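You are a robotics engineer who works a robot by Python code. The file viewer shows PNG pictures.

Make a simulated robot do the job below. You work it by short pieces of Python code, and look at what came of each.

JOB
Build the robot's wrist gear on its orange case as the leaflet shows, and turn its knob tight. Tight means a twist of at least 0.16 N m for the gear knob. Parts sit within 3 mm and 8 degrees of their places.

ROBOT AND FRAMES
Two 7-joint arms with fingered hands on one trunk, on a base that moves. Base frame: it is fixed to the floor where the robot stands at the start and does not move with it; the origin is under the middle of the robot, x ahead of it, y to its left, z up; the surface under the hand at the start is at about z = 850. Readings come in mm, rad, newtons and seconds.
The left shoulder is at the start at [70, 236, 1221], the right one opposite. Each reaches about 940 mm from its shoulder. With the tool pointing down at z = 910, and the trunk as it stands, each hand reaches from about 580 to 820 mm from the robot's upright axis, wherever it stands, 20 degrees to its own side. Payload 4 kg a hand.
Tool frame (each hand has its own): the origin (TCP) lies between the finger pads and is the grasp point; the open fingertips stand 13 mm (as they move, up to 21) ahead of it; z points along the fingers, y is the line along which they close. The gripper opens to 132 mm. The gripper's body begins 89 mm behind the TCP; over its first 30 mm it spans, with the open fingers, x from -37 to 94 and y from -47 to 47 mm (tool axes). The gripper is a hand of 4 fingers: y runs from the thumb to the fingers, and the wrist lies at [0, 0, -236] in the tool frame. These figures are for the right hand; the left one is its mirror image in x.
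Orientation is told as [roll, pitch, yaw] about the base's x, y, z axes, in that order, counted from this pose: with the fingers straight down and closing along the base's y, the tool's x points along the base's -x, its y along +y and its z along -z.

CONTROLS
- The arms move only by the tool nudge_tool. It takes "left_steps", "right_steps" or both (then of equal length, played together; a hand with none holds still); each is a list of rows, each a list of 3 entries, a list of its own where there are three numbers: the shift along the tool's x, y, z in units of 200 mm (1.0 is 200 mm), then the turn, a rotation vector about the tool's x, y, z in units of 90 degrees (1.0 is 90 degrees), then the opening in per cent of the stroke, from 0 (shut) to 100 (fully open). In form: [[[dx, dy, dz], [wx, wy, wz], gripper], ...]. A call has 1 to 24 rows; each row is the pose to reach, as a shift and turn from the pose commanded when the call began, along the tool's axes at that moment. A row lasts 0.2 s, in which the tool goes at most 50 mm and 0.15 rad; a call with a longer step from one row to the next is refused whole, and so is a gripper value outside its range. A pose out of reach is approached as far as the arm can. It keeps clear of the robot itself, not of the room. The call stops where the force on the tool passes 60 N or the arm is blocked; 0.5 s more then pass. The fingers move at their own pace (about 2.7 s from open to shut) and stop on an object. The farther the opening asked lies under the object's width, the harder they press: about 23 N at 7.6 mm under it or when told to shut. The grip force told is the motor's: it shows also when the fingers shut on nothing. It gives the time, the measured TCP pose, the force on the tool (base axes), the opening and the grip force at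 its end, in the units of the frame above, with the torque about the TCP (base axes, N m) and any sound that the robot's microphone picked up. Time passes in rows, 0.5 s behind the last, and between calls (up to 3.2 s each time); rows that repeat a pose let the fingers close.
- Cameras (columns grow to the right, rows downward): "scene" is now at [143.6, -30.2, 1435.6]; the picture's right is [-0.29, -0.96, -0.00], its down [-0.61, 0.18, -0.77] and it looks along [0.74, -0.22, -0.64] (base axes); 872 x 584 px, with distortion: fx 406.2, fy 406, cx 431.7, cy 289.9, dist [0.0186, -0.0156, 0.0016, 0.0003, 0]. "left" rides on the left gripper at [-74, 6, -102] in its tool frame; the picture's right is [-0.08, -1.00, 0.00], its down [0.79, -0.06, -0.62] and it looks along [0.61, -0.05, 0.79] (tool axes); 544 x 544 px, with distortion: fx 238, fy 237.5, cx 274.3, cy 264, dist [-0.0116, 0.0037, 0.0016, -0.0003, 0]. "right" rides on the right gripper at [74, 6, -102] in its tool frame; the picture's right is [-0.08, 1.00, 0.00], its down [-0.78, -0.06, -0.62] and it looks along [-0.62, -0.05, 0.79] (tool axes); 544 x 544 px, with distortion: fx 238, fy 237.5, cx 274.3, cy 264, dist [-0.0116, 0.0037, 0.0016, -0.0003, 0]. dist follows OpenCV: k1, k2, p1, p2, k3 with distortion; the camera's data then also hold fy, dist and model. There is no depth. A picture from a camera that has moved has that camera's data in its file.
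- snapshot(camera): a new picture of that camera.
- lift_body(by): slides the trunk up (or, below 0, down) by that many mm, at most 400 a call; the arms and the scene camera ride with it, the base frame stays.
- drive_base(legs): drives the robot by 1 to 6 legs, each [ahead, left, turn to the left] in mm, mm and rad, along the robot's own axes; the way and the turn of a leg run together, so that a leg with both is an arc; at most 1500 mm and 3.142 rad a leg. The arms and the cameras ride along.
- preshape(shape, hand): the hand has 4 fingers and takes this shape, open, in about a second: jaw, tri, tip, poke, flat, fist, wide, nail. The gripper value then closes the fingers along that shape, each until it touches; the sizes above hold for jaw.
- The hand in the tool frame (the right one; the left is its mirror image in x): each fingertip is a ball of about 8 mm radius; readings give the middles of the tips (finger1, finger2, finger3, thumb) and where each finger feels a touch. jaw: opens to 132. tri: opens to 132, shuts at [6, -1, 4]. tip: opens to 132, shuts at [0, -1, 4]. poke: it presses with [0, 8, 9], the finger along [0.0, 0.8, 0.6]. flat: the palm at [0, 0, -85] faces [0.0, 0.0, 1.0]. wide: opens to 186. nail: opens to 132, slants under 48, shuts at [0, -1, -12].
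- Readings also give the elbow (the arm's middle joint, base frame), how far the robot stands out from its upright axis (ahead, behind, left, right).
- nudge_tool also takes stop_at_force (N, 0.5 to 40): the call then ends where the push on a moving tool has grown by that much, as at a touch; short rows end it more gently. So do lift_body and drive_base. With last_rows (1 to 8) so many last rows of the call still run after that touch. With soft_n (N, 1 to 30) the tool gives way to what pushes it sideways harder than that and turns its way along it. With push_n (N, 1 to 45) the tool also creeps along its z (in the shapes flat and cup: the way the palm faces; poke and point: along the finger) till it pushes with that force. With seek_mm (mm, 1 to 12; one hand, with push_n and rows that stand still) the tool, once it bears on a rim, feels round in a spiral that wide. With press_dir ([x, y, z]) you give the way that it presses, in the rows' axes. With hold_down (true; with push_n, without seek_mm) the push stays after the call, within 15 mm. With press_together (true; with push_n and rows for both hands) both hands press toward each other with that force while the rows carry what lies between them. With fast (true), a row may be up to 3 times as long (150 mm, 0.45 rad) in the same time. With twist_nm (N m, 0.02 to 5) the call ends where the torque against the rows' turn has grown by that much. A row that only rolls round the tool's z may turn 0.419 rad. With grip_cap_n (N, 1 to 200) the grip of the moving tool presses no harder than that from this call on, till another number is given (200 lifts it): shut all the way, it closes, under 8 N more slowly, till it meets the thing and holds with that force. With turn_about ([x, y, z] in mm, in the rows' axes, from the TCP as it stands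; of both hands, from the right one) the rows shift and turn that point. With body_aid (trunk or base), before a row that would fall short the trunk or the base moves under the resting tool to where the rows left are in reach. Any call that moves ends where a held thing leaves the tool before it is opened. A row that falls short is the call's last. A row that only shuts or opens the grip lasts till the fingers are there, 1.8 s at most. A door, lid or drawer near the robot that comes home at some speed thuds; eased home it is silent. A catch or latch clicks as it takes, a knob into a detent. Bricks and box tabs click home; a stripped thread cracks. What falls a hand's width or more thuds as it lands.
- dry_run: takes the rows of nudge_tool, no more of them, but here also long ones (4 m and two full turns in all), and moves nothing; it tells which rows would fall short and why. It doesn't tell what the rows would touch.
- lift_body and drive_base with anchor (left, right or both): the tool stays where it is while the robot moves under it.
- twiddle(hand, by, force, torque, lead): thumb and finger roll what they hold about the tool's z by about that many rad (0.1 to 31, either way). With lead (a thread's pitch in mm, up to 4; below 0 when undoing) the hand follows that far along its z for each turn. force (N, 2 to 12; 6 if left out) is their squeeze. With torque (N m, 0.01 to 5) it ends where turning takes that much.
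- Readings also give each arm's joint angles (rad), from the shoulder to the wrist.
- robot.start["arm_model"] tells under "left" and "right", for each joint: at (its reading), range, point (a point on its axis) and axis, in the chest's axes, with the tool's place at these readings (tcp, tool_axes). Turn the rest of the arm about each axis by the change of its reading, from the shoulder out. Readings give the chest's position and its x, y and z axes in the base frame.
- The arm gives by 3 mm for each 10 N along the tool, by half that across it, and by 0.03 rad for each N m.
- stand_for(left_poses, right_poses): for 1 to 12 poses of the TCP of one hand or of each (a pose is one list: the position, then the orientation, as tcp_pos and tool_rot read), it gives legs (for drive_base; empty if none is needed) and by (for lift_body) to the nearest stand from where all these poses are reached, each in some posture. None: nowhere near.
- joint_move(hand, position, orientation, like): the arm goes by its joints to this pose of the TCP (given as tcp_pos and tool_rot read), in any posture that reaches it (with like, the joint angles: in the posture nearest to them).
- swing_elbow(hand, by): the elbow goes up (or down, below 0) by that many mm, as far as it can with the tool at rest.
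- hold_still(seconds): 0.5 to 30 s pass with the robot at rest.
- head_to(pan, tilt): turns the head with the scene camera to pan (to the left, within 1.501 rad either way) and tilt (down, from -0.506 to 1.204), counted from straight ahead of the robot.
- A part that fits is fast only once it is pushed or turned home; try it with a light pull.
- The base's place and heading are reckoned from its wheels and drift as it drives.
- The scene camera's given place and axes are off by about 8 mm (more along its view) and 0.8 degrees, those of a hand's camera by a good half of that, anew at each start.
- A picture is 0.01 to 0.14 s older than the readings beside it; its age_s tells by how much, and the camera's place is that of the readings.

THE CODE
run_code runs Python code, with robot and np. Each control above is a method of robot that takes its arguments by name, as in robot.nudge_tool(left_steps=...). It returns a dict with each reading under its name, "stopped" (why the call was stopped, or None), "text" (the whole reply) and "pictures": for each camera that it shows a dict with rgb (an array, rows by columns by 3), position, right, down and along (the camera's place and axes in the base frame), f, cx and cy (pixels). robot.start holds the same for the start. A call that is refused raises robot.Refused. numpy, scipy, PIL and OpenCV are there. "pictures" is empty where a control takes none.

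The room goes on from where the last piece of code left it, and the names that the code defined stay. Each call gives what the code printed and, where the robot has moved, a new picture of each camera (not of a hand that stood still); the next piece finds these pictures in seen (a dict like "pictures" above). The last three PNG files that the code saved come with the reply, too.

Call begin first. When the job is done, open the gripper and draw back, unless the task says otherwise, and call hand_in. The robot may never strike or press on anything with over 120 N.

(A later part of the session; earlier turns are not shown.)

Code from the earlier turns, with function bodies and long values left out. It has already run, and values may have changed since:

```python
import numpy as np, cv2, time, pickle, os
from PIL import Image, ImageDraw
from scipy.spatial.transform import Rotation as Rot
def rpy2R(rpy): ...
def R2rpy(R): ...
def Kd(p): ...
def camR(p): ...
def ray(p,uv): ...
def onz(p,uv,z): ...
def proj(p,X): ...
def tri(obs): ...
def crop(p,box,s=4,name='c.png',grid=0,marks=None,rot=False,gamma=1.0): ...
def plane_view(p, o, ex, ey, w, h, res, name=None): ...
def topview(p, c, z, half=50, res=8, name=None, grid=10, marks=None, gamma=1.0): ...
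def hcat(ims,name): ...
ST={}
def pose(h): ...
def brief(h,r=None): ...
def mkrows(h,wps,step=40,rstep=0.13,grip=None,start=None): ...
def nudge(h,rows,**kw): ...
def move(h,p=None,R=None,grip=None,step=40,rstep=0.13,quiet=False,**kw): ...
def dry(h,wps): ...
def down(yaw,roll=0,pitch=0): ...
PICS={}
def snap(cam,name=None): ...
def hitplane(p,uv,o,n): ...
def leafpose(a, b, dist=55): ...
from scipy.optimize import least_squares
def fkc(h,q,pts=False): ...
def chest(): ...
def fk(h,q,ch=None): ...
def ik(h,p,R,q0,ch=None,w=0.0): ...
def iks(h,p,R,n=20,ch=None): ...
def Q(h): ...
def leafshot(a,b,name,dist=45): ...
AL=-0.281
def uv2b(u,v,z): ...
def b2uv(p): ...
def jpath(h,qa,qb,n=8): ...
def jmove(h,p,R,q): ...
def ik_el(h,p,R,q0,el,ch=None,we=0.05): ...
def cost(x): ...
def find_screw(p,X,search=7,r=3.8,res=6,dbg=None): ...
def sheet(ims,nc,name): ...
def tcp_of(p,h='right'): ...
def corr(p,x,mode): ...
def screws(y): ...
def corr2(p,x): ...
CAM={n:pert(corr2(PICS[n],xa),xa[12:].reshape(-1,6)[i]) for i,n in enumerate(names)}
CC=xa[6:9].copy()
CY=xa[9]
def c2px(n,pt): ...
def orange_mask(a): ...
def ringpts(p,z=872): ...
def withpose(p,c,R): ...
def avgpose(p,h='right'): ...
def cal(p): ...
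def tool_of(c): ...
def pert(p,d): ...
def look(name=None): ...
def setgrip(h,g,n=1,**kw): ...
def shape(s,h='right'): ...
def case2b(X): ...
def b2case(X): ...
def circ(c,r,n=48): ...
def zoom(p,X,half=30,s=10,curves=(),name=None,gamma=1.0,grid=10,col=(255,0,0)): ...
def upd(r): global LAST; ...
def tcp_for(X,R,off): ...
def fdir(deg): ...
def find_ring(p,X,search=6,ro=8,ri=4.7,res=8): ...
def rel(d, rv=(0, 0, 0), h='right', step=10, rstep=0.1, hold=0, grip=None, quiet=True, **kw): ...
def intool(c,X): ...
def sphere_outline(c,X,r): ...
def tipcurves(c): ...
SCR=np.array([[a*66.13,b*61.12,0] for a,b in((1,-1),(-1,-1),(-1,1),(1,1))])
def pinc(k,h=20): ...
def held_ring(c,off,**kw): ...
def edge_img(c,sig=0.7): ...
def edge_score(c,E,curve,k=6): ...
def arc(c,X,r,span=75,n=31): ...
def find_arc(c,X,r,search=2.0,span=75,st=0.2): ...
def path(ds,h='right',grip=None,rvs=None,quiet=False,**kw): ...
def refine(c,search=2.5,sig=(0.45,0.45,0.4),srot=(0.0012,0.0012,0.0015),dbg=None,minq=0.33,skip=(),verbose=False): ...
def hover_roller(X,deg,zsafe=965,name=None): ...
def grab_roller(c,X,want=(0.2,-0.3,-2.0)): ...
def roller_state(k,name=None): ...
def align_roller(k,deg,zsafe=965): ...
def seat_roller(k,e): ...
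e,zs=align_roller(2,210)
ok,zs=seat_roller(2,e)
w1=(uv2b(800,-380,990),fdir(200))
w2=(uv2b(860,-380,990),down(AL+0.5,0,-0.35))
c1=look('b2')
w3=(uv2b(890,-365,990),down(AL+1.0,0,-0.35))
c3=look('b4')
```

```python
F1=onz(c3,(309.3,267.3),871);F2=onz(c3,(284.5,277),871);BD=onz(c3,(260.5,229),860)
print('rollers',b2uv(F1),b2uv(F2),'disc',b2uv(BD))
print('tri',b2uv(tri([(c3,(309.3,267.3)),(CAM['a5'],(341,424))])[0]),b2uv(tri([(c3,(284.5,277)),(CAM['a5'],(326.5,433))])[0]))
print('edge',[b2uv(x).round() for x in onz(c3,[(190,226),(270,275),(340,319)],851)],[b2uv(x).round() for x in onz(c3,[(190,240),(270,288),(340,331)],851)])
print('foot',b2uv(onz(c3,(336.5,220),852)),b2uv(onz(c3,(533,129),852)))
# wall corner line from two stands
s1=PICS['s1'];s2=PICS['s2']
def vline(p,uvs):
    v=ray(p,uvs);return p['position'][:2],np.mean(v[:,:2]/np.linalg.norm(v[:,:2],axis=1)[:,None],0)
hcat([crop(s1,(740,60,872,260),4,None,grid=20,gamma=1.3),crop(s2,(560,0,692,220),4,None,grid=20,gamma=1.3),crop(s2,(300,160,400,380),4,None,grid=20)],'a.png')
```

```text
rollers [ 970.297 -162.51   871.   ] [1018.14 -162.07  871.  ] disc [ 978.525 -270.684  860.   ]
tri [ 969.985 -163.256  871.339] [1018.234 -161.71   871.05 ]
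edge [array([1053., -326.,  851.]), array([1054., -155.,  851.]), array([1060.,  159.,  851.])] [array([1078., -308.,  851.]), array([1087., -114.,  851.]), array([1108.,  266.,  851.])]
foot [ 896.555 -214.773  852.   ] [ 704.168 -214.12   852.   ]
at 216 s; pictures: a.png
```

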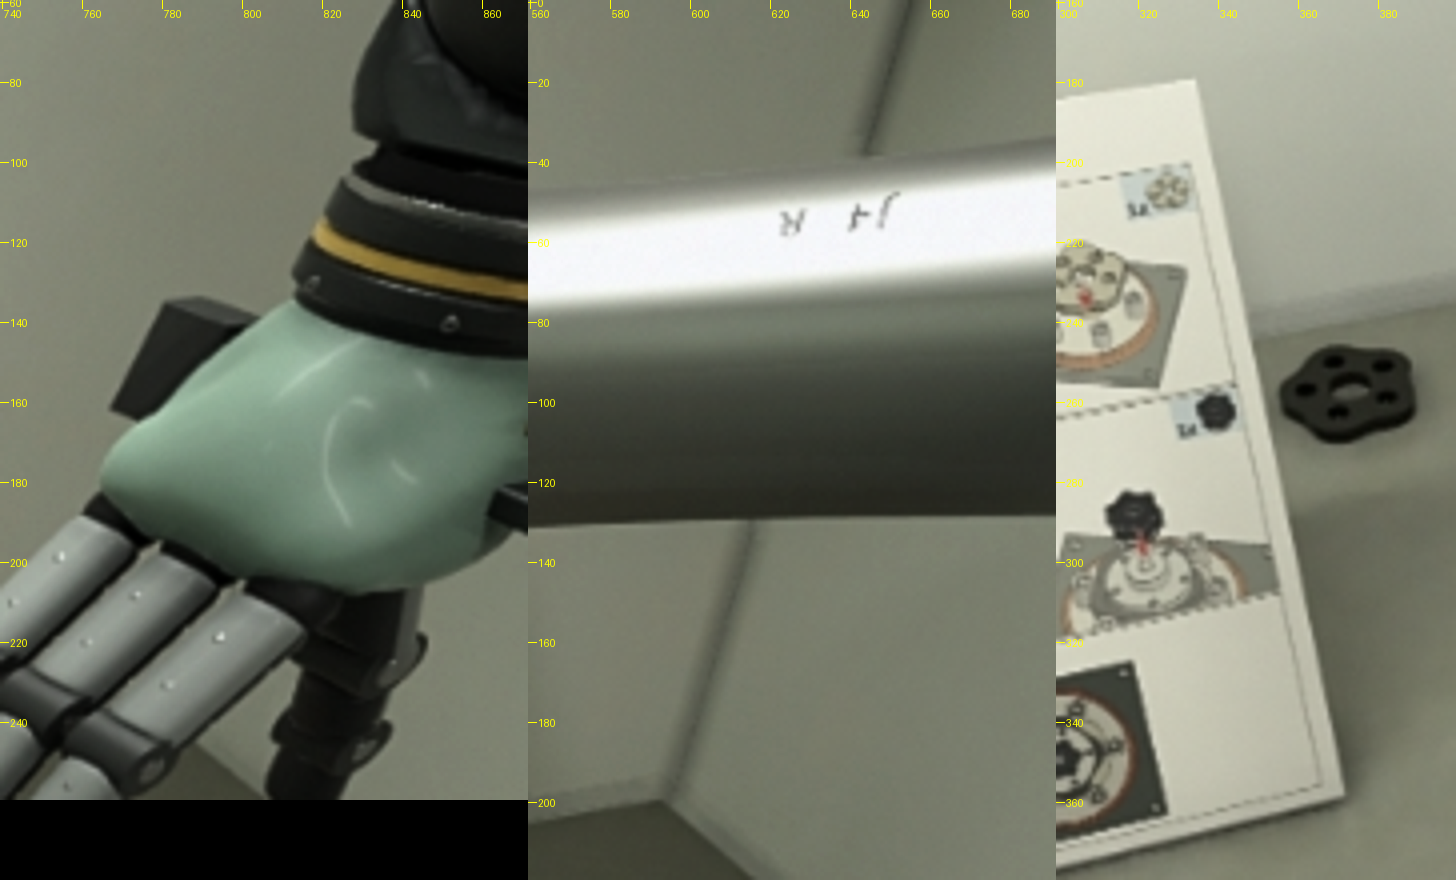

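```python
move('right',uv2b(780,-400,990),fdir(195),step=30,quiet=True)
move('right',uv2b(620,-420,1000),fdir(195),step=30,quiet=True)
h14=r'''
def chest_at(u,v,hd,z=1220):
    Rz=Rot.from_euler('z',AL+np.radians(hd)).as_matrix();return uv2b(u,v,z)+Rz@np.array([3.5,-1,0]),Rz
def segd(P,a,b):
    t=np.clip((P-a)@(b-a)/((b-a)@(b-a)),0,1);return np.linalg.norm(P-a-np.outer(t,b-a),axis=1)
LEAF=np.array([uv2b(704+158*s,-215,851+264*s) for s in np.linspace(0,1,30)]+[uv2b(862,-215+t,1115) for t in np.linspace(0,430,44)])
def leafclear(P,tcp):
    return min(segd(LEAF,P[3],P[4]).min(),segd(LEAF,P[4],P[5]).min(),segd(LEAF,P[5],tcp).min())
def tilted(deg,pitch=0,roll=0):
    return down(CY+np.radians(deg)-np.pi/2,np.radians(roll),-np.radians(pitch))
'''
open('h14.py','w').write(h14);exec(h14)
qA=np.array([1.9,0.5,-2.2,1.0,-1.1,0.5,0.5])
for z in(1220,1160):
 for hd in(20,35,50,65):
  for v in(-150,-280,-400):
    ch=chest_at(160,v,hd,z);s=''
    for X,R in[(uv2b(970,-162,869),tilted(190,5)),(uv2b(1018,-162,869),tilted(195,14,5)),(uv2b(1018,-162,930),tilted(195,14,5)),(uv2b(640,-396,891),fdir(210))]:
        q,e,m=ik('right',X,R,qA,ch,w=4);p,_,P=fk('right',q,ch)
        s+=' | '+('m%.2f q4 %.1f cl%3.0f ev%4.0f'%(m,q[3],leafclear(P,p),b2uv(P[3])[1]) if e<2 else 'none'.ljust(26))
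    print(z,hd,v,s)
```

```text
1220 20 -150  | none                       | m0.00 q4 0.4 cl 36 ev-266 | m0.03 q4 0.4 cl 94 ev-270 | m0.00 q4 2.2 cl196 ev-637
1220 20 -280  | none                       | none                       | none                       | m0.22 q4 2.2 cl196 ev-660
1220 20 -400  | none                       | none                       | none                       | m0.33 q4 2.1 cl196 ev-656
1220 35 -150  | m0.25 q4 0.9 cl 78 ev-307 | m0.35 q4 0.8 cl 73 ev-331 | m0.29 q4 0.9 cl113 ev-335 | m0.14 q4 2.4 cl196 ev-578
1220 35 -280  | m0.13 q4 0.5 cl 54 ev-295 | m0.35 q4 0.5 cl 57 ev-323 | m0.35 q4 0.5 cl112 ev-329 | m0.00 q4 2.4 cl196 ev-673
1220 35 -400  | none                       | none                       | none                       | m0.21 q4 2.3 cl196 ev-662
1220 50 -150  | m0.18 q4 1.2 cl 83 ev-335 | m0.31 q4 1.1 cl 79 ev-357 | m0.19 q4 1.1 cl113 ev-360 | m0.11 q4 2.4 cl196 ev-536
1220 50 -280  | m0.23 q4 0.9 cl 81 ev-349 | m0.33 q4 0.9 cl 82 ev-382 | m0.26 q4 1.0 cl113 ev-385 | m0.00 q4 2.5 cl196 ev-634
1220 50 -400  | m0.10 q4 0.5 cl 53 ev-323 | m0.42 q4 0.5 cl 61 ev-355 | m0.33 q4 0.5 cl113 ev-361 | m0.00 q4 2.4 cl196 ev-672
1220 65 -150  | m0.64 q4 1.4 cl 75 ev-288 | m0.71 q4 1.3 cl 80 ev-317 | m0.60 q4 1.4 cl113 ev-319 | m0.18 q4 2.3 cl196 ev-214
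1220 65 -280  | m0.12 q4 1.2 cl 83 ev-366 | m0.28 q4 1.1 cl 87 ev-392 | m0.13 q4 1.1 cl113 ev-395 | none                      
1220 65 -400  | m0.20 q4 0.9 cl 81 ev-363 | m0.31 q4 0.9 cl 86 ev-400 | m0.22 q4 0.9 cl113 ev-404 | none                      
1160 20 -150  | none                       | m0.03 q4 0.4 cl 34 ev-270 | m0.00 q4 0.4 cl 85 ev-266 | m0.00 q4 2.3 cl196 ev-635
1160 20 -280  | none                       | none                       | none                       | m0.19 q4 2.3 cl196 ev-664
1160 20 -400  | none                       | none                       | none                       | m0.32 q4 2.1 cl196 ev-664
1160 35 -150  | m0.21 q4 0.9 cl 71 ev-309 | m0.29 q4 0.9 cl 65 ev-335 | m0.24 q4 0.9 cl113 ev-330 | m0.10 q4 2.4 cl196 ev-579
1160 35 -280  | m0.10 q4 0.6 cl 50 ev-300 | m0.35 q4 0.5 cl 52 ev-329 | m0.23 q4 0.5 cl102 ev-327 | none                      
1160 35 -400  | none                       | none                       | none                       | m0.18 q4 2.3 cl196 ev-671
1160 50 -150  | m0.08 q4 1.2 cl 74 ev-338 | m0.19 q4 1.1 cl 72 ev-360 | m0.09 q4 1.1 cl113 ev-356 | m0.06 q4 2.4 cl196 ev-548
1160 50 -280  | m0.17 q4 1.0 cl 74 ev-352 | m0.26 q4 1.0 cl 75 ev-385 | m0.19 q4 1.0 cl113 ev-382 | none                      
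1160 50 -400  | m0.06 q4 0.5 cl 48 ev-327 | m0.34 q4 0.5 cl 57 ev-361 | m0.26 q4 0.5 cl105 ev-359 | none                      
1160 65 -150  | none                       | m0.60 q4 1.4 cl 73 ev-319 | m0.51 q4 1.4 cl112 ev-318 | none                      
1160 65 -280  | m0.00 q4 1.2 cl 73 ev-368 | m0.13 q4 1.1 cl 81 ev-395 | m0.00 q4 1.1 cl113 ev-390 | none                      
1160 65 -400  | m0.13 q4 0.9 cl 73 ev-366 | m0.22 q4 0.9 cl 80 ev-404 | m0.13 q4 0.9 cl113 ev-400 | none
at 220 s; pictures: scene, right
```

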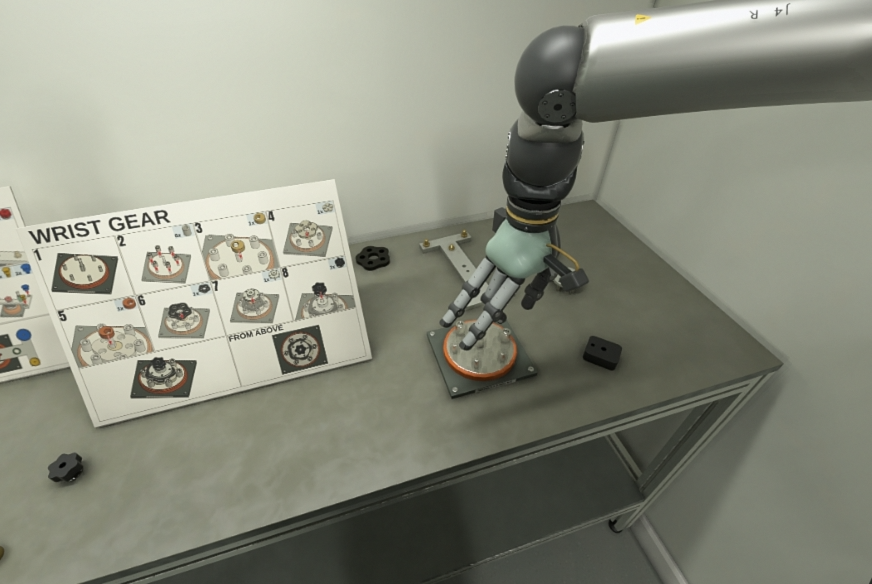

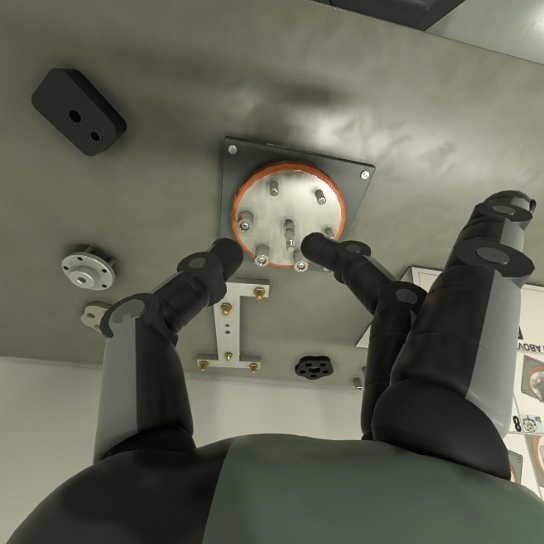

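```python
cb=CAM['b0'];print(b2uv(cb['position']))
crop(cb,(150,0,450,150),4,'a.png',grid=20,gamma=0.8)
for z in(851,):print([b2uv(x).round() for x in onz(cb,[(0,141),(272,118),(540,96)],z)])
for z in(100,200,300):print(z,[b2uv(x).round() for x in onz(cb,[(0,118),(272,92),(430,78)],z)],[b2uv(x).round() for x in onz(cb,[(176,49),(254,43)],z)])
print(b2uv(np.r_[ST['robot x, y, heading'][:2],0]),ST['robot x, y, heading'][2]-AL)
```

```text
[ 468.161  -11.479 1063.794]
[array([ 492., -236.,  851.]), array([492., -14., 851.]), array([491., 184., 851.])]
100 [array([ 506., -970.,  100.]), array([501., -19., 100.]), array([497., 490., 100.])] [array([ 374., -301.,  100.]), array([377., -64., 100.])]
200 [array([ 502., -870.,  200.]), array([497., -18., 200.]), array([494., 438., 200.])] [array([ 384., -271.,  200.]), array([387., -58., 200.])]
300 [array([ 498., -771.,  300.]), array([494., -18., 300.]), array([491., 386., 300.])] [array([ 394., -241.,  300.]), array([396., -53., 300.])]
[ 112.539 -172.455    0.   ] 0.0010000000000000009
at 220 s; pictures: a.png
```

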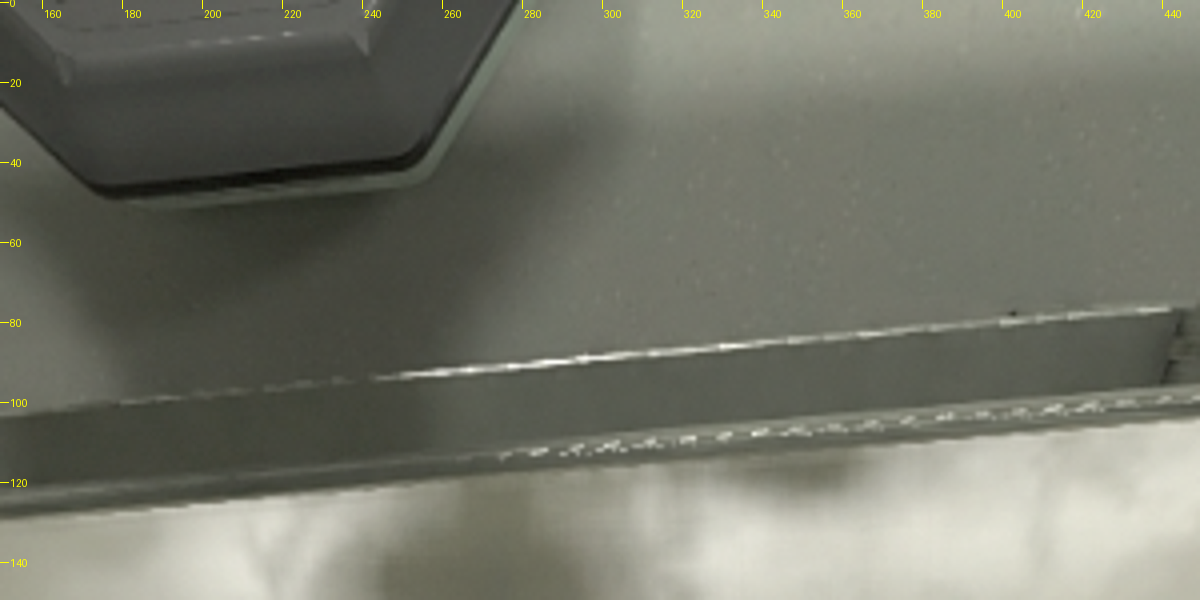

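```python
for z in(1220,1290):
  q=Q('right');print('z',z)
  hold=(uv2b(880,-360,960),tilted(200,14))
  seq=[((112,-172,0),hold),((112,-172,24),hold),((112,-172,46),hold),((172,-230,46),hold),((172,-230,46),(uv2b(965,-320,930),tilted(195,8))),((172,-230,46),(uv2b(970,-162,930),tilted(190,5))),((172,-230,46),(uv2b(970,-162,869),tilted(190,5))),((172,-230,46),(uv2b(1018,-162,869),tilted(195,14,5))),((172,-230,46),(uv2b(978,-270,865),tilted(195,0,0))),((172,-230,46),(uv2b(800,-330,869),tilted(195,14,5))),((172,-230,46),(uv2b(665,-350,891),tilted(210,14,5)))]
  for st_,(X,R) in seq:
    ch=chest_at(*st_,z);q,e,m=ik('right',X,R,q,ch,w=4);p,_,P=fk('right',q,ch)
    print(st_,b2uv(X).round(),'e%.0f m%.2f cl%.0f'%(e,m,leafclear(P,p)),q.round(2),b2uv(P[3]).round())
```

```text
z 1220
(112, -172, 0) [ 880. -360.  960.] e0 m0.33 cl155 [ 1.79  0.19 -2.11  0.71 -1.13  0.46  0.27] [ 523. -446. 1280.]
(112, -172, 24) [ 880. -360.  960.] e0 m0.23 cl155 [ 1.94  1.01 -2.04  1.34 -1.24  0.13  0.39] [ 566. -532. 1284.]
(112, -172, 46) [ 880. -360.  960.] e0 m0.53 cl155 [ 0.12  2.04 -0.59  1.66 -0.86  0.3   0.55] [ 563. -499. 1365.]
(172, -230, 46) [ 880. -360.  960.] e0 m0.50 cl155 [ 0.2   2.06 -0.55  1.93 -0.91  0.17  0.75] [ 613. -562. 1373.]
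(172, -230, 46) [ 965. -320.  930.] e0 m0.46 cl136 [-0.57  2.1   0.01  1.47 -0.88  0.4   0.8 ] [ 688. -463. 1353.]
(172, -230, 46) [ 970. -162.  930.] e0 m0.16 cl92 [-0.98  2.4   0.36  1.25 -0.88  0.56  1.11] [ 715. -329. 1344.]
(172, -230, 46) [ 970. -162.  869.] e0 m0.04 cl67 [-1.11  2.41  0.35  1.22 -0.75  0.52  1.17] [ 724. -318. 1314.]
(172, -230, 46) [1018. -162.  869.] e0 m0.05 cl72 [-1.11  2.34  0.31  1.2  -0.55  0.44  1.08] [ 727. -342. 1307.]
(172, -230, 46) [ 978. -270.  865.] e0 m0.12 cl94 [-1.03  2.3   0.15  1.2  -0.7   0.65  0.93] [ 724. -365. 1316.]
(172, -230, 46) [ 800. -330.  869.] e0 m0.36 cl128 [ 0.36  1.93 -0.85  2.15 -0.79 -0.1   0.9 ] [ 618. -585. 1322.]
(172, -230, 46) [ 665. -350.  891.] e7 m0.00 cl145 [ 1.7   2.13 -1.77  2.51 -1.33 -0.16  0.62] [ 505. -670. 1194.]
z 1290
(112, -172, 0) [ 880. -360.  960.] e0 m0.36 cl155 [ 1.64  0.19 -2.01  0.64 -1.1   0.34  0.21] [ 529. -444. 1302.]
(112, -172, 24) [ 880. -360.  960.] e0 m0.30 cl155 [ 1.71  1.03 -1.89  1.31 -1.17  0.04  0.36] [ 572. -533. 1310.]
(112, -172, 46) [ 880. -360.  960.] e0 m0.65 cl155 [ 0.06  1.92 -0.61  1.63 -0.79  0.2   0.54] [ 582. -501. 1395.]
(172, -230, 46) [ 880. -360.  960.] e0 m0.61 cl155 [ 0.11  1.94 -0.59  1.9  -0.82  0.05  0.73] [ 636. -561. 1404.]
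(172, -230, 46) [ 965. -320.  930.] e0 m0.19 cl136 [ 1.61  1.36 -1.79  1.31 -1.27 -0.01  0.5 ] [ 701. -499. 1289.]
(172, -230, 46) [ 970. -162.  930.] e0 m0.24 cl92 [ 1.7   0.91 -2.04  1.06 -1.23  0.19  0.8 ] [ 737. -352. 1309.]
(172, -230, 46) [ 970. -162.  869.] e0 m0.30 cl84 [ 1.51  0.89 -1.91  0.97 -1.17  0.13  0.75] [ 737. -342. 1267.]
(172, -230, 46) [1018. -162.  869.] e0 m0.42 cl89 [ 1.37  0.97 -1.65  0.93 -1.05  0.01  0.51] [ 733. -372. 1245.]
(172, -230, 46) [ 978. -270.  865.] e0 m0.27 cl119 [ 1.51  1.02 -1.96  0.89 -1.2   0.25  0.46] [ 734. -389. 1268.]
(172, -230, 46) [ 800. -330.  869.] e0 m0.45 cl128 [ 0.26  1.79 -0.9   2.06 -0.68 -0.21  0.82] [ 640. -577. 1347.]
(172, -230, 46) [ 665. -350.  891.] e0 m0.06 cl145 [ 0.48  2.01 -1.34  2.45 -0.46 -0.34  0.55] [ 589. -605. 1402.]
at 220 s; pictures: none, as the robot has not moved
```

```python
upd(robot.lift_body(by=70));brief('right')
move('right',uv2b(850,-370,985),tilted(200,14),step=30)
r=upd(robot.drive_base(legs=[[0,0,float(np.radians(23))]],anchor='right'));brief('right');print(Q('right'),ST['robot x, y, heading'],b2uv(ST['right_elbow']))
if not r['stopped']:
    r=upd(robot.drive_base(legs=[[0,0,float(np.radians(23))]],anchor='right'));brief('right');print(Q('right'),ST['robot x, y, heading'],b2uv(ST['right_elbow']))
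upd(robot.head_to(pan=-0.85,tilt=0.6))
```

```text
right pos [477.2, -574.6, 1069.6] rot [0.001, 0.0, -0.012] F [0.2, 0.0, -0.5] M [0.0, 0.02, 0.02] w 33.3 gf 0.0 stopped: None
right pos [714.1, -590.3, 984.1] rot [0.003, -0.244, 0.077] F [0.5, -0.8, -0.9] M [-0.01, 0.01, 0.02] w 33.3 gf 0.0 stopped: None
right pos [712.8, -592.5, 983.7] rot [0.002, -0.246, 0.074] F [-0.2, 0.0, 0.2] M [0.02, 0.03, 0.01] w 33.3 gf 0.0 stopped: None
[ 2.018  1.063 -2.246  1.522 -1.079  0.11   0.501] [62.8, -196.7, 0.125] [ 550.223 -558.    1356.2  ]
right pos [712.3, -592.6, 983.4] rot [0.005, -0.244, 0.072] F [1.0, 0.2, 0.2] M [0.01, 0.0, 0.01] w 33.3 gf 0.0 stopped: None
[ 2.046  1.824 -1.908  1.669 -1.468 -0.171  0.29 ] [63.9, -194.4, 0.526] [ 544.288 -557.631 1254.   ]
at 233 s; pictures: scene, right, left
```

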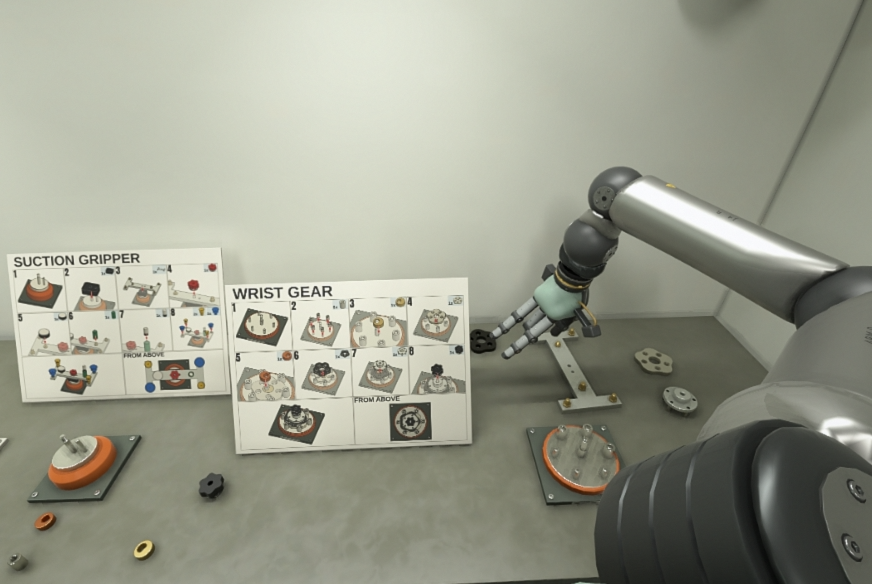

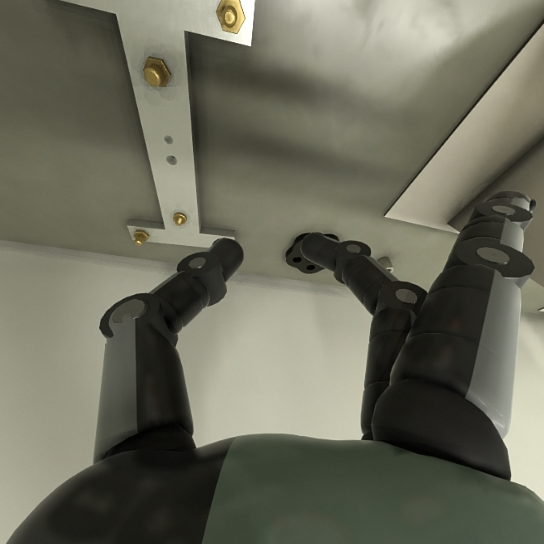

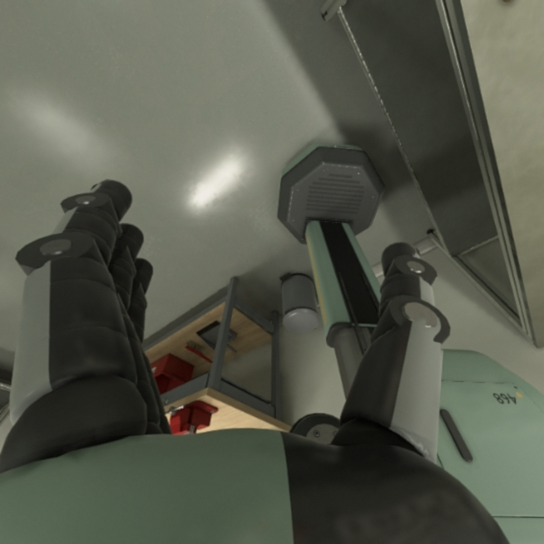

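```python
def basepose():
    x,y,h=ST['robot x, y, heading'];u=b2uv([x,y,0]);return u[0],u[1],np.degrees(h-AL)
def drive_to(u,v,hd=None,**kw):
    u0,v0,h0=basepose();a=np.radians(h0);du,dv=u-u0,v-v0
    legs=[[float(du*np.cos(a)+dv*np.sin(a)),float(-du*np.sin(a)+dv*np.cos(a)),0.]]
    if hd is not None and abs(hd-h0)>0.5: legs.append([0,0,float(np.radians(hd-h0))])
    r=upd(robot.drive_base(legs=legs,**kw));print('base',np.round(basepose(),1),r['stopped']);return r
def armstate():
    p,R,P=fk('right',Q('right'));print('  q',Q('right'),'elbow',b2uv(ST['right_elbow']).round(),'tcp',b2uv(pose('right')[0]).round(1),'leaf clearance %.0f'%leafclear(P,p),'chest z',ST['chest position'][2])
drive_to(170,-215);armstate()
upd(robot.swing_elbow(hand='right',by=90));armstate()
W=[(uv2b(965,-320,950),tilted(195,10)),(uv2b(965,-170,950),tilted(190,8)),(uv2b(970,-162,869),tilted(190,8,3))]
print(dry('right',W)['text'].split('\n')[0])
```

```text
base [ 167.5 -214.6   46.2] None
  q [ 2.047  1.822 -1.908  1.67  -1.47  -0.171  0.291] elbow [ 597. -603. 1255.] tcp [ 904.3 -419.2  981.9] leaf clearance 214 chest z 1291.1
  q [ 0.923  1.845 -1.124  1.73  -1.136  0.042  0.408] elbow [ 598. -602. 1341.] tcp [ 904.7 -417.7  982.6] leaf clearance 215 chest z 1291.3
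every row is in reach
at 237 s; pictures: scene, right, left
```

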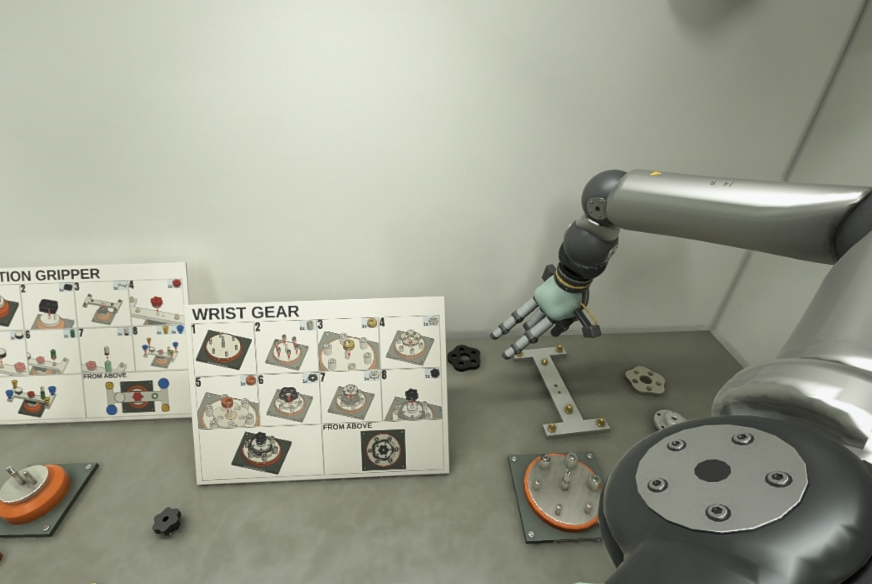

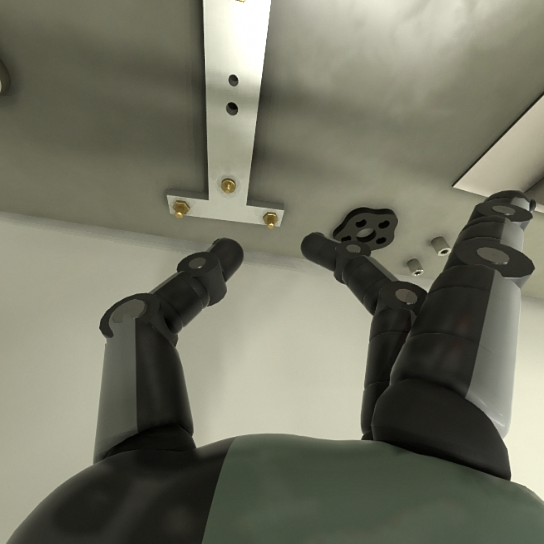

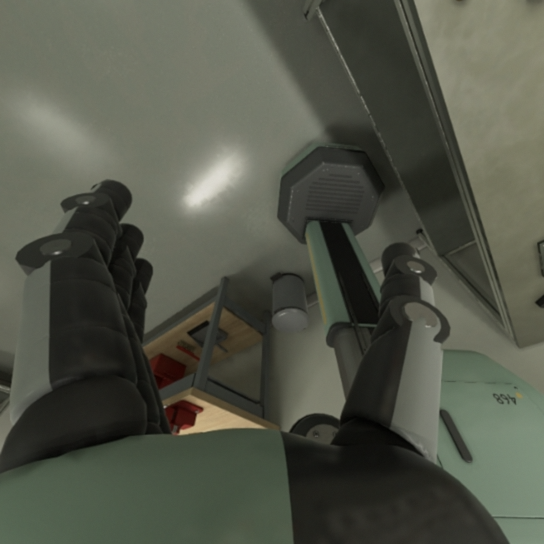

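```python
c=look('d0');print(b2uv(onz(c,(444,251),871)),b2uv(onz(c,(418,271),871)),b2uv(onz(c,(453,187),852)))
move('right',uv2b(955,-330,950),tilted(192,10),step=25,quiet=True);armstate()
move('right',uv2b(965,-272,930),tilted(190,4),step=20,quiet=True);armstate()
c=look('d1');topview(c,BD,860,50,9,'a.png',gamma=0.6)
```

```text
[ 971.727 -167.663  871.   ] [1016.915 -168.73   871.   ] [ 899.799 -217.266  852.   ]
  q [ 0.965  1.436 -0.955  1.398 -1.417 -0.162  0.506] elbow [ 678. -517. 1267.] tcp [ 952.4 -328.5  951. ] leaf clearance 135 chest z 1291.3
  q [ 1.312  1.208 -1.326  1.115 -1.471 -0.119  0.504] elbow [ 711. -443. 1260.] tcp [ 965.7 -272.6  930.2] leaf clearance 106 chest z 1289.7
at 240 s; pictures: scene, right, a.png
```

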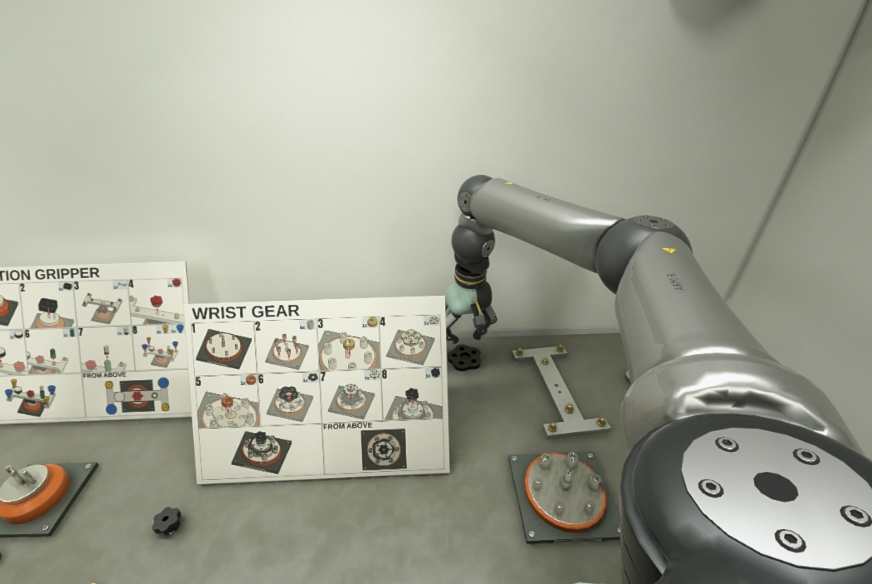

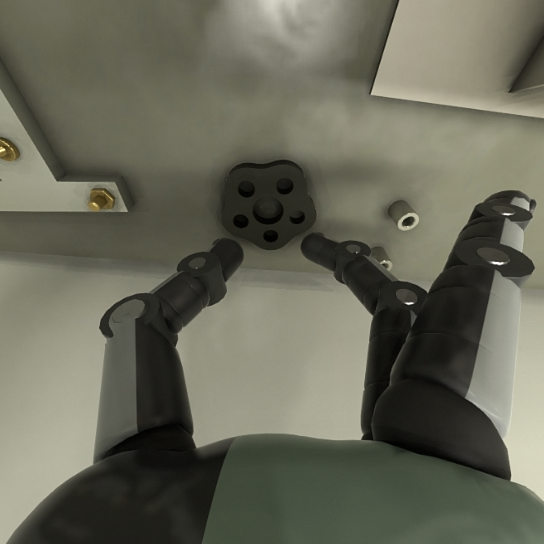

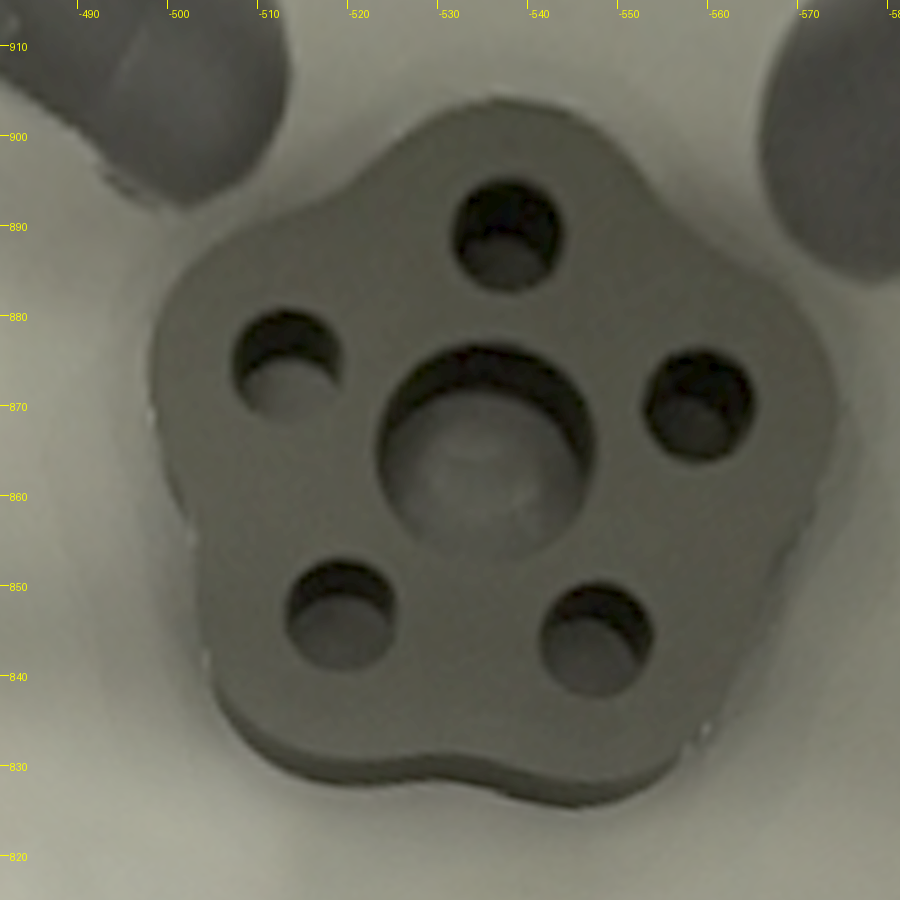

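```python
F1,s_=find_ring(c,onz(c,(408,221),871));print(b2uv(F1),s_)
upd(robot.swing_elbow(hand='right',by=70));armstate()
Rf=tilted(190,6,2)
move('right',tcp_for(F1+[0,0,55],Rf,[0,0,4]),Rf,step=15,quiet=True);armstate()
upd(robot.swing_elbow(hand='right',by=40));armstate()
c=look('d2');F1,s_=find_ring(c,F1);print(b2uv(F1),s_)
```

```text
[ 971.274 -166.453  871.   ] 0.6041934490203857
  q [ 1.92   1.161 -2.302  1.229 -1.169  0.216  0.695] elbow [ 717. -432. 1325.] tcp [ 966.4 -272.1  930.3] leaf clearance 106 chest z 1290.7
  q [ 1.754  0.981 -2.114  1.134 -1.155  0.202  0.808] elbow [ 730. -365. 1316.] tcp [ 970.8 -166.8  929.6] leaf clearance 87 chest z 1296.0
  q [ 1.939  0.906 -2.496  1.206 -0.949  0.36   0.963] elbow [ 728. -350. 1356.] tcp [ 970.6 -166.9  929.8] leaf clearance 86 chest z 1293.7
[ 972.075 -167.198  871.   ] 0.7179518342018127
at 246 s; pictures: scene, right
```

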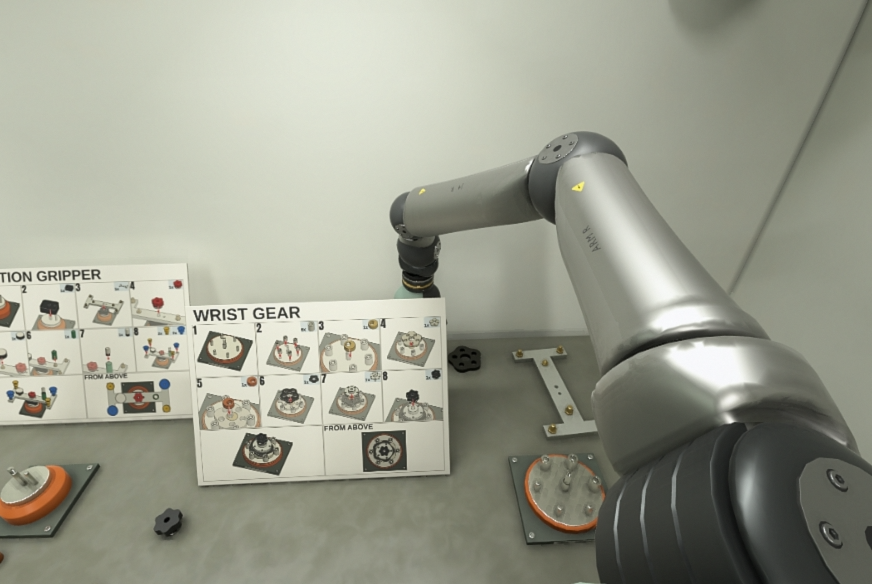

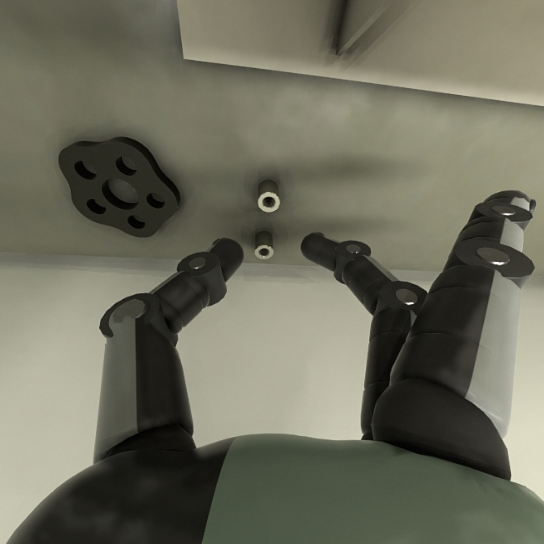

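```python
print('strut foot',b2uv(onz(c,(338,57),853)))
def wantfor(R,depth=6): return np.array([0.2,-0.8,4])+R.T@np.array([0,0,depth])
t,R=tool_of(c)
r=rel(tcp_for(F1+[0,0,25],R,[0,0,4])-t,step=8,stop_at_force=5);armstate()
if not r['stopped']:
    c=look('d3');F1,s_=find_ring(c,F1);print(b2uv(F1),s_)
    res=grab_roller(c,F1,want=wantfor(tool_of(c)[1]))
    if res: OFF,z=res;z.save('a.png')
armstate()
```

```text
strut foot [ 889.426 -135.067  853.   ]
  q [ 1.815  0.922 -2.375  1.152 -0.963  0.311  0.918] elbow [ 730. -349. 1328.] tcp [ 972.1 -167.7  899.9] leaf clearance 85 chest z 1292.9
[ 973.233 -166.929  871.   ] 0.713573694229126
  off [ 0.517 -0.993 -1.183] q 0.71
  off [ 0.455  0.587 -0.13 ] q 0.70
  held [ 0.387 -1.394 -2.385] [ 0.455 -1.338 -2.39 ] q 0.69 tilt [-0.6  0. ] w 11.7 [[22.8, 79.2, 4.1], [-0.9, 11.4, 5.1], [-23.3, 79.2, 4.4], [0.4, -16.2, 3.6]]
  q [ 1.71   0.96  -2.161  1.115 -1.07   0.222  0.831] elbow [ 734. -358. 1309.] tcp [ 971.8 -168.   901.2] leaf clearance 85 chest z 1295.6
at 253 s; pictures: scene, right, a.png
```

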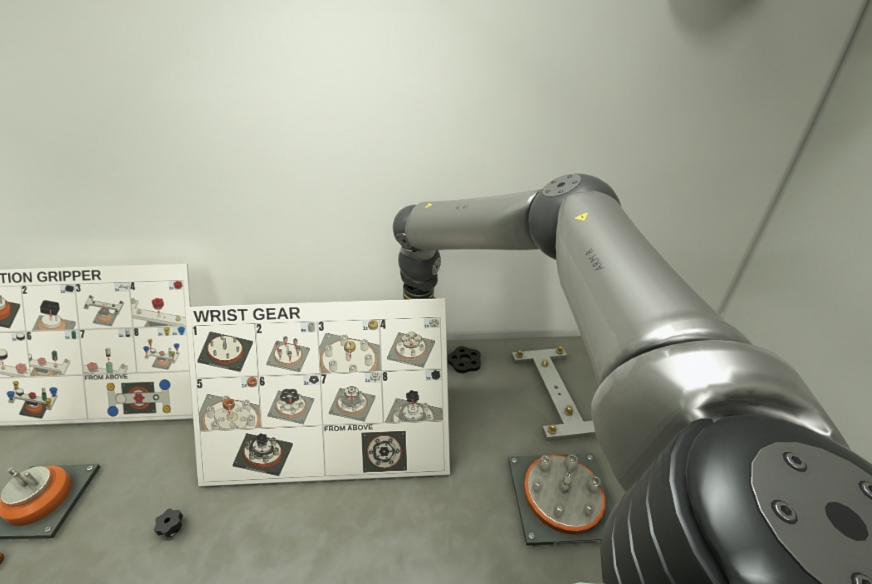

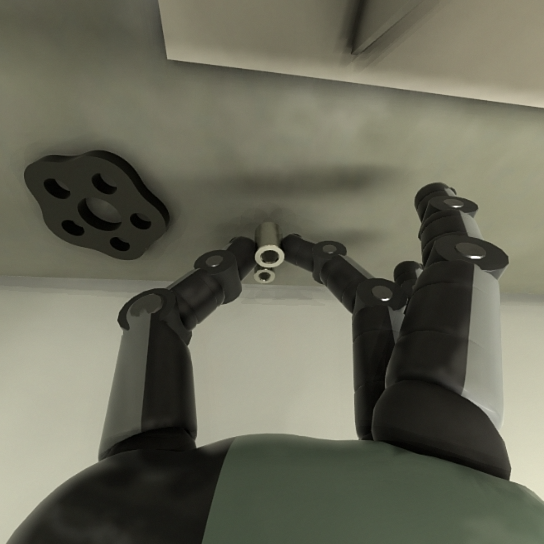

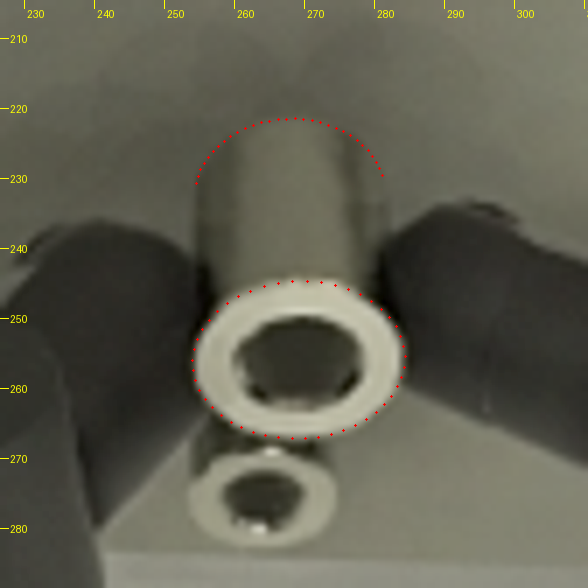

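```python
h15=r'''
def out_from_behind(Rt):
    # Rt: tool orientation to keep
    u=b2uv(pose('right')[0])
    move('right',uv2b(min(u[0],985),u[1],945),Rt,step=15,quiet=True)
    move('right',uv2b(960,-330,955),Rt,step=20,quiet=True);armstate()
    move('right',uv2b(904,-415,975),Rt,step=20,quiet=True);armstate()
    r=drive_to(112,-172)
    for i in range(2):
        if r['stopped']: return
        h=basepose()[2];r=upd(robot.drive_base(legs=[[0,0,float(np.radians(-h/(2-i)))]],anchor='right'));print(np.round(basepose(),1),r['stopped']);armstate()
    upd(robot.head_to(pan=-0.3,tilt=0.75))
def relocate(c,search=9):
    global CC,CY
    A=[];B=[];dbg=[]
    for k in range(4):
        X=case2b(SCR[k]);u=proj(c,X)
        if not(8<u[0]<536 and 8<u[1]<430): continue
        uv,s=find_screw(c,X,search=search,dbg=dbg)
        if uv is None or s<0.33: continue
        a=np.array(topview(c,onz(c,uv,X[2]),X[2],6,3,grid=0)).astype(float)
        if ((a.mean(2)<62)&(a[...,1]-a[...,0]<2.5)).mean()>0.12: continue
        A.append(k);B.append(uv)
    def f(x):
        S=np.r_[x[:2],CC[2]+x[3]]+SCR[A]@Rot.from_euler('z',x[2]).as_matrix().T
        return np.r_[(proj(c,S)-np.array(B)).ravel()/0.25,x[3]/0.5,(x[2]-CY)/0.02]
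    o=least_squares(f,[CC[0],CC[1],CY,0],x_scale=[1,1,.01,1])
    print('  relocate',A,'shift',o.x[:2]-CC[:2],'dyaw %.4f'%(o.x[2]-CY),'dz %.2f'%o.x[3],'res',(o.fun[:-2]*.25).round(1))
    if len(A)>=2 and np.abs(o.fun[:-2]*.25).max()<0.9:
        CC=np.r_[o.x[:2],CC[2]];CY=o.x[2];return True,dbg
    print('  NOT RELOCATED');return False,dbg
'''
open('h15.py','w').write(h15);exec(h15)
Rkeep=pose('right')[1];print(R2rpy(Rkeep))
out_from_behind(Rkeep)
```

```text
[ 0.035 -0.105 -0.098]
  q [ 1.943  1.375 -2.135  1.3   -1.288  0.096  0.545] elbow [ 692. -496. 1313.] tcp [ 960.6 -331.1  955.3] leaf clearance 149 chest z 1294.8
  q [ 1.702  1.682 -1.7    1.527 -1.461 -0.031  0.461] elbow [ 629. -578. 1292.] tcp [ 903.3 -413.5  976.5] leaf clearance 207 chest z 1294.3
base [ 111.6 -174.7   46.2] None
[ 113.9 -174.2   23.1] None
  q [ 1.66   0.997 -1.726  1.264 -1.396  0.052  0.492] elbow [ 572. -533. 1304.] tcp [ 848.9 -371.4  976.6] leaf clearance 160 chest z 1292.2
[ 110.2 -175.2    0.5] None
  q [ 1.625  0.077 -1.948  0.384 -1.36   0.386  0.178] elbow [ 529. -407. 1300.] tcp [ 851.6 -367.9  976.6] leaf clearance 155 chest z 1292.0
at 269 s; pictures: scene, right, left
```

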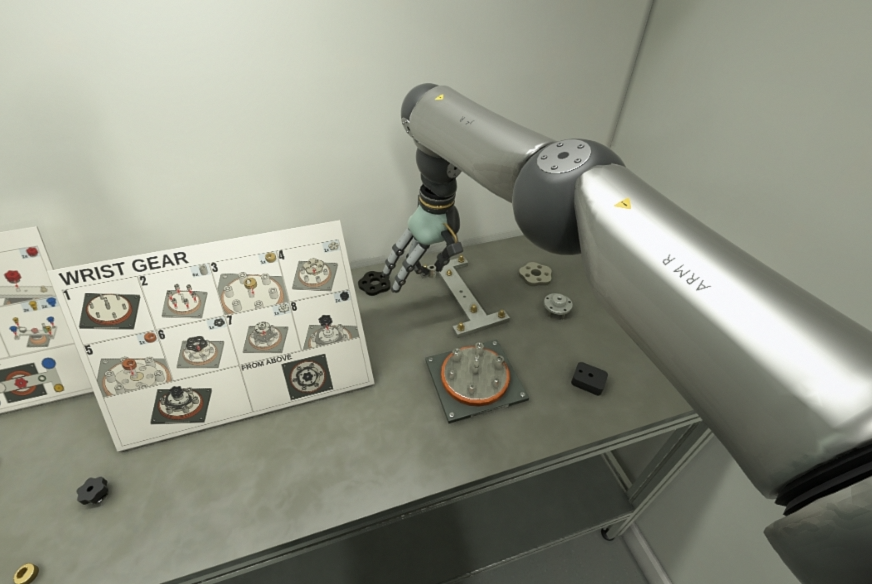

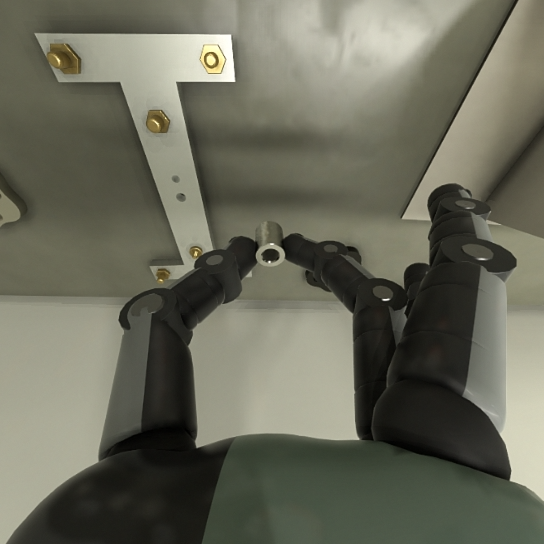

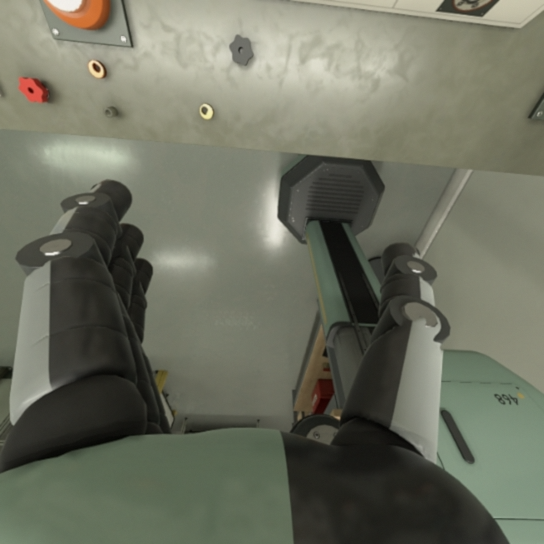

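```python
h16=r'''
def align_roller(k,deg,zsafe=965,pitch=0,roll=0):
    p0,_=pose('right');Rr=tilted(deg,pitch,roll)
    if p0[2]<zsafe-10: move('right',[p0[0],p0[1],zsafe],None,quiet=True,step=20)
    move('right',tcp_for(case2b(pinc(k))+[0,0,72],Rr,OFF),Rr,quiet=True,step=30)
    move('right',tcp_for(case2b(pinc(k))+[0,0,32],Rr,OFF),Rr,step=12,quiet=True)
    c,X,B,P,z1=roller_state(k)
    rel(P+[0,0,3]-B,step=5)
    c,X,B,P,z2=roller_state(k)
    if np.linalg.norm((P-B)[:2])>1.0:
        rel((P+[0,0,3]-B)*0.8,step=5);c,X,B,P,z2=roller_state(k)
    return P-B,[z1,z2]
def survey_case(Rr,z=985,ahead=55):
    d=-Rr[:,0].copy();d[2]=0;d/=np.linalg.norm(d)
    move('right',np.r_[CC[:2],z]+d*ahead,Rr,step=30,quiet=True)
    ok,dbg=relocate(look())
    if ok:
        rel(-d*12+[0,0,-12]);c=look();C1,Y1=CC.copy(),CY;ok,dbg=relocate(c,search=3)
        if ok:
            globals()['CC']=(CC+C1)/2;globals()['CY']=(CY+Y1)/2
    return ok,dbg
'''
open('h16.py','w').write(h16);exec(h16)
move('right',uv2b(760,-385,985),tilted(195,6,2),step=30,quiet=True)
ok,dbg=survey_case(tilted(195,6,2));armstate()
if ok:
    e,zs=align_roller(3,210,pitch=6,roll=2);hcat(zs+dbg,'a.png');armstate()
```

```text
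relocate [2, 3] shift [-0.337 -0.184] dyaw 0.0024 dz -0.21 res [ 0.1  0.  -0.1  0. ]
  relocate [2, 3] shift [0.252 0.204] dyaw -0.0005 dz 0.03 res [-0. -0.  0. -0.]
  q [ 1.78   0.644 -1.923  1.604 -1.234  0.117  0.691] elbow [ 477. -593. 1342.] tcp [ 706.1 -382.8  972.1] leaf clearance 177 chest z 1292.4
  scr 1 top in tool [ 1.788 -0.275 -2.489] q 0.68 bottom-top [ 0.  -0.8] q 1.35 bottom - pin top [-0.002 -0.479 11.069]
  scr 2 top in tool [ 1.787 -0.274 -2.488] q 0.68 bottom-top [-0.2 -1. ] q 1.36 bottom - pin top [-0.92  -1.15   2.648]
  scr 2 top in tool [ 1.786 -0.273 -2.491] q 0.69 bottom-top [-0.2 -1. ] q 1.30 bottom - pin top [-0.117  0.378  3.885]
  q [ 1.693  0.627 -1.962  1.717 -1.129  0.024  0.548] elbow [ 479. -592. 1320.] tcp [ 664.  -347.   914.9] leaf clearance 149 chest z 1294.0
at 277 s; pictures: scene, right, a.png
```

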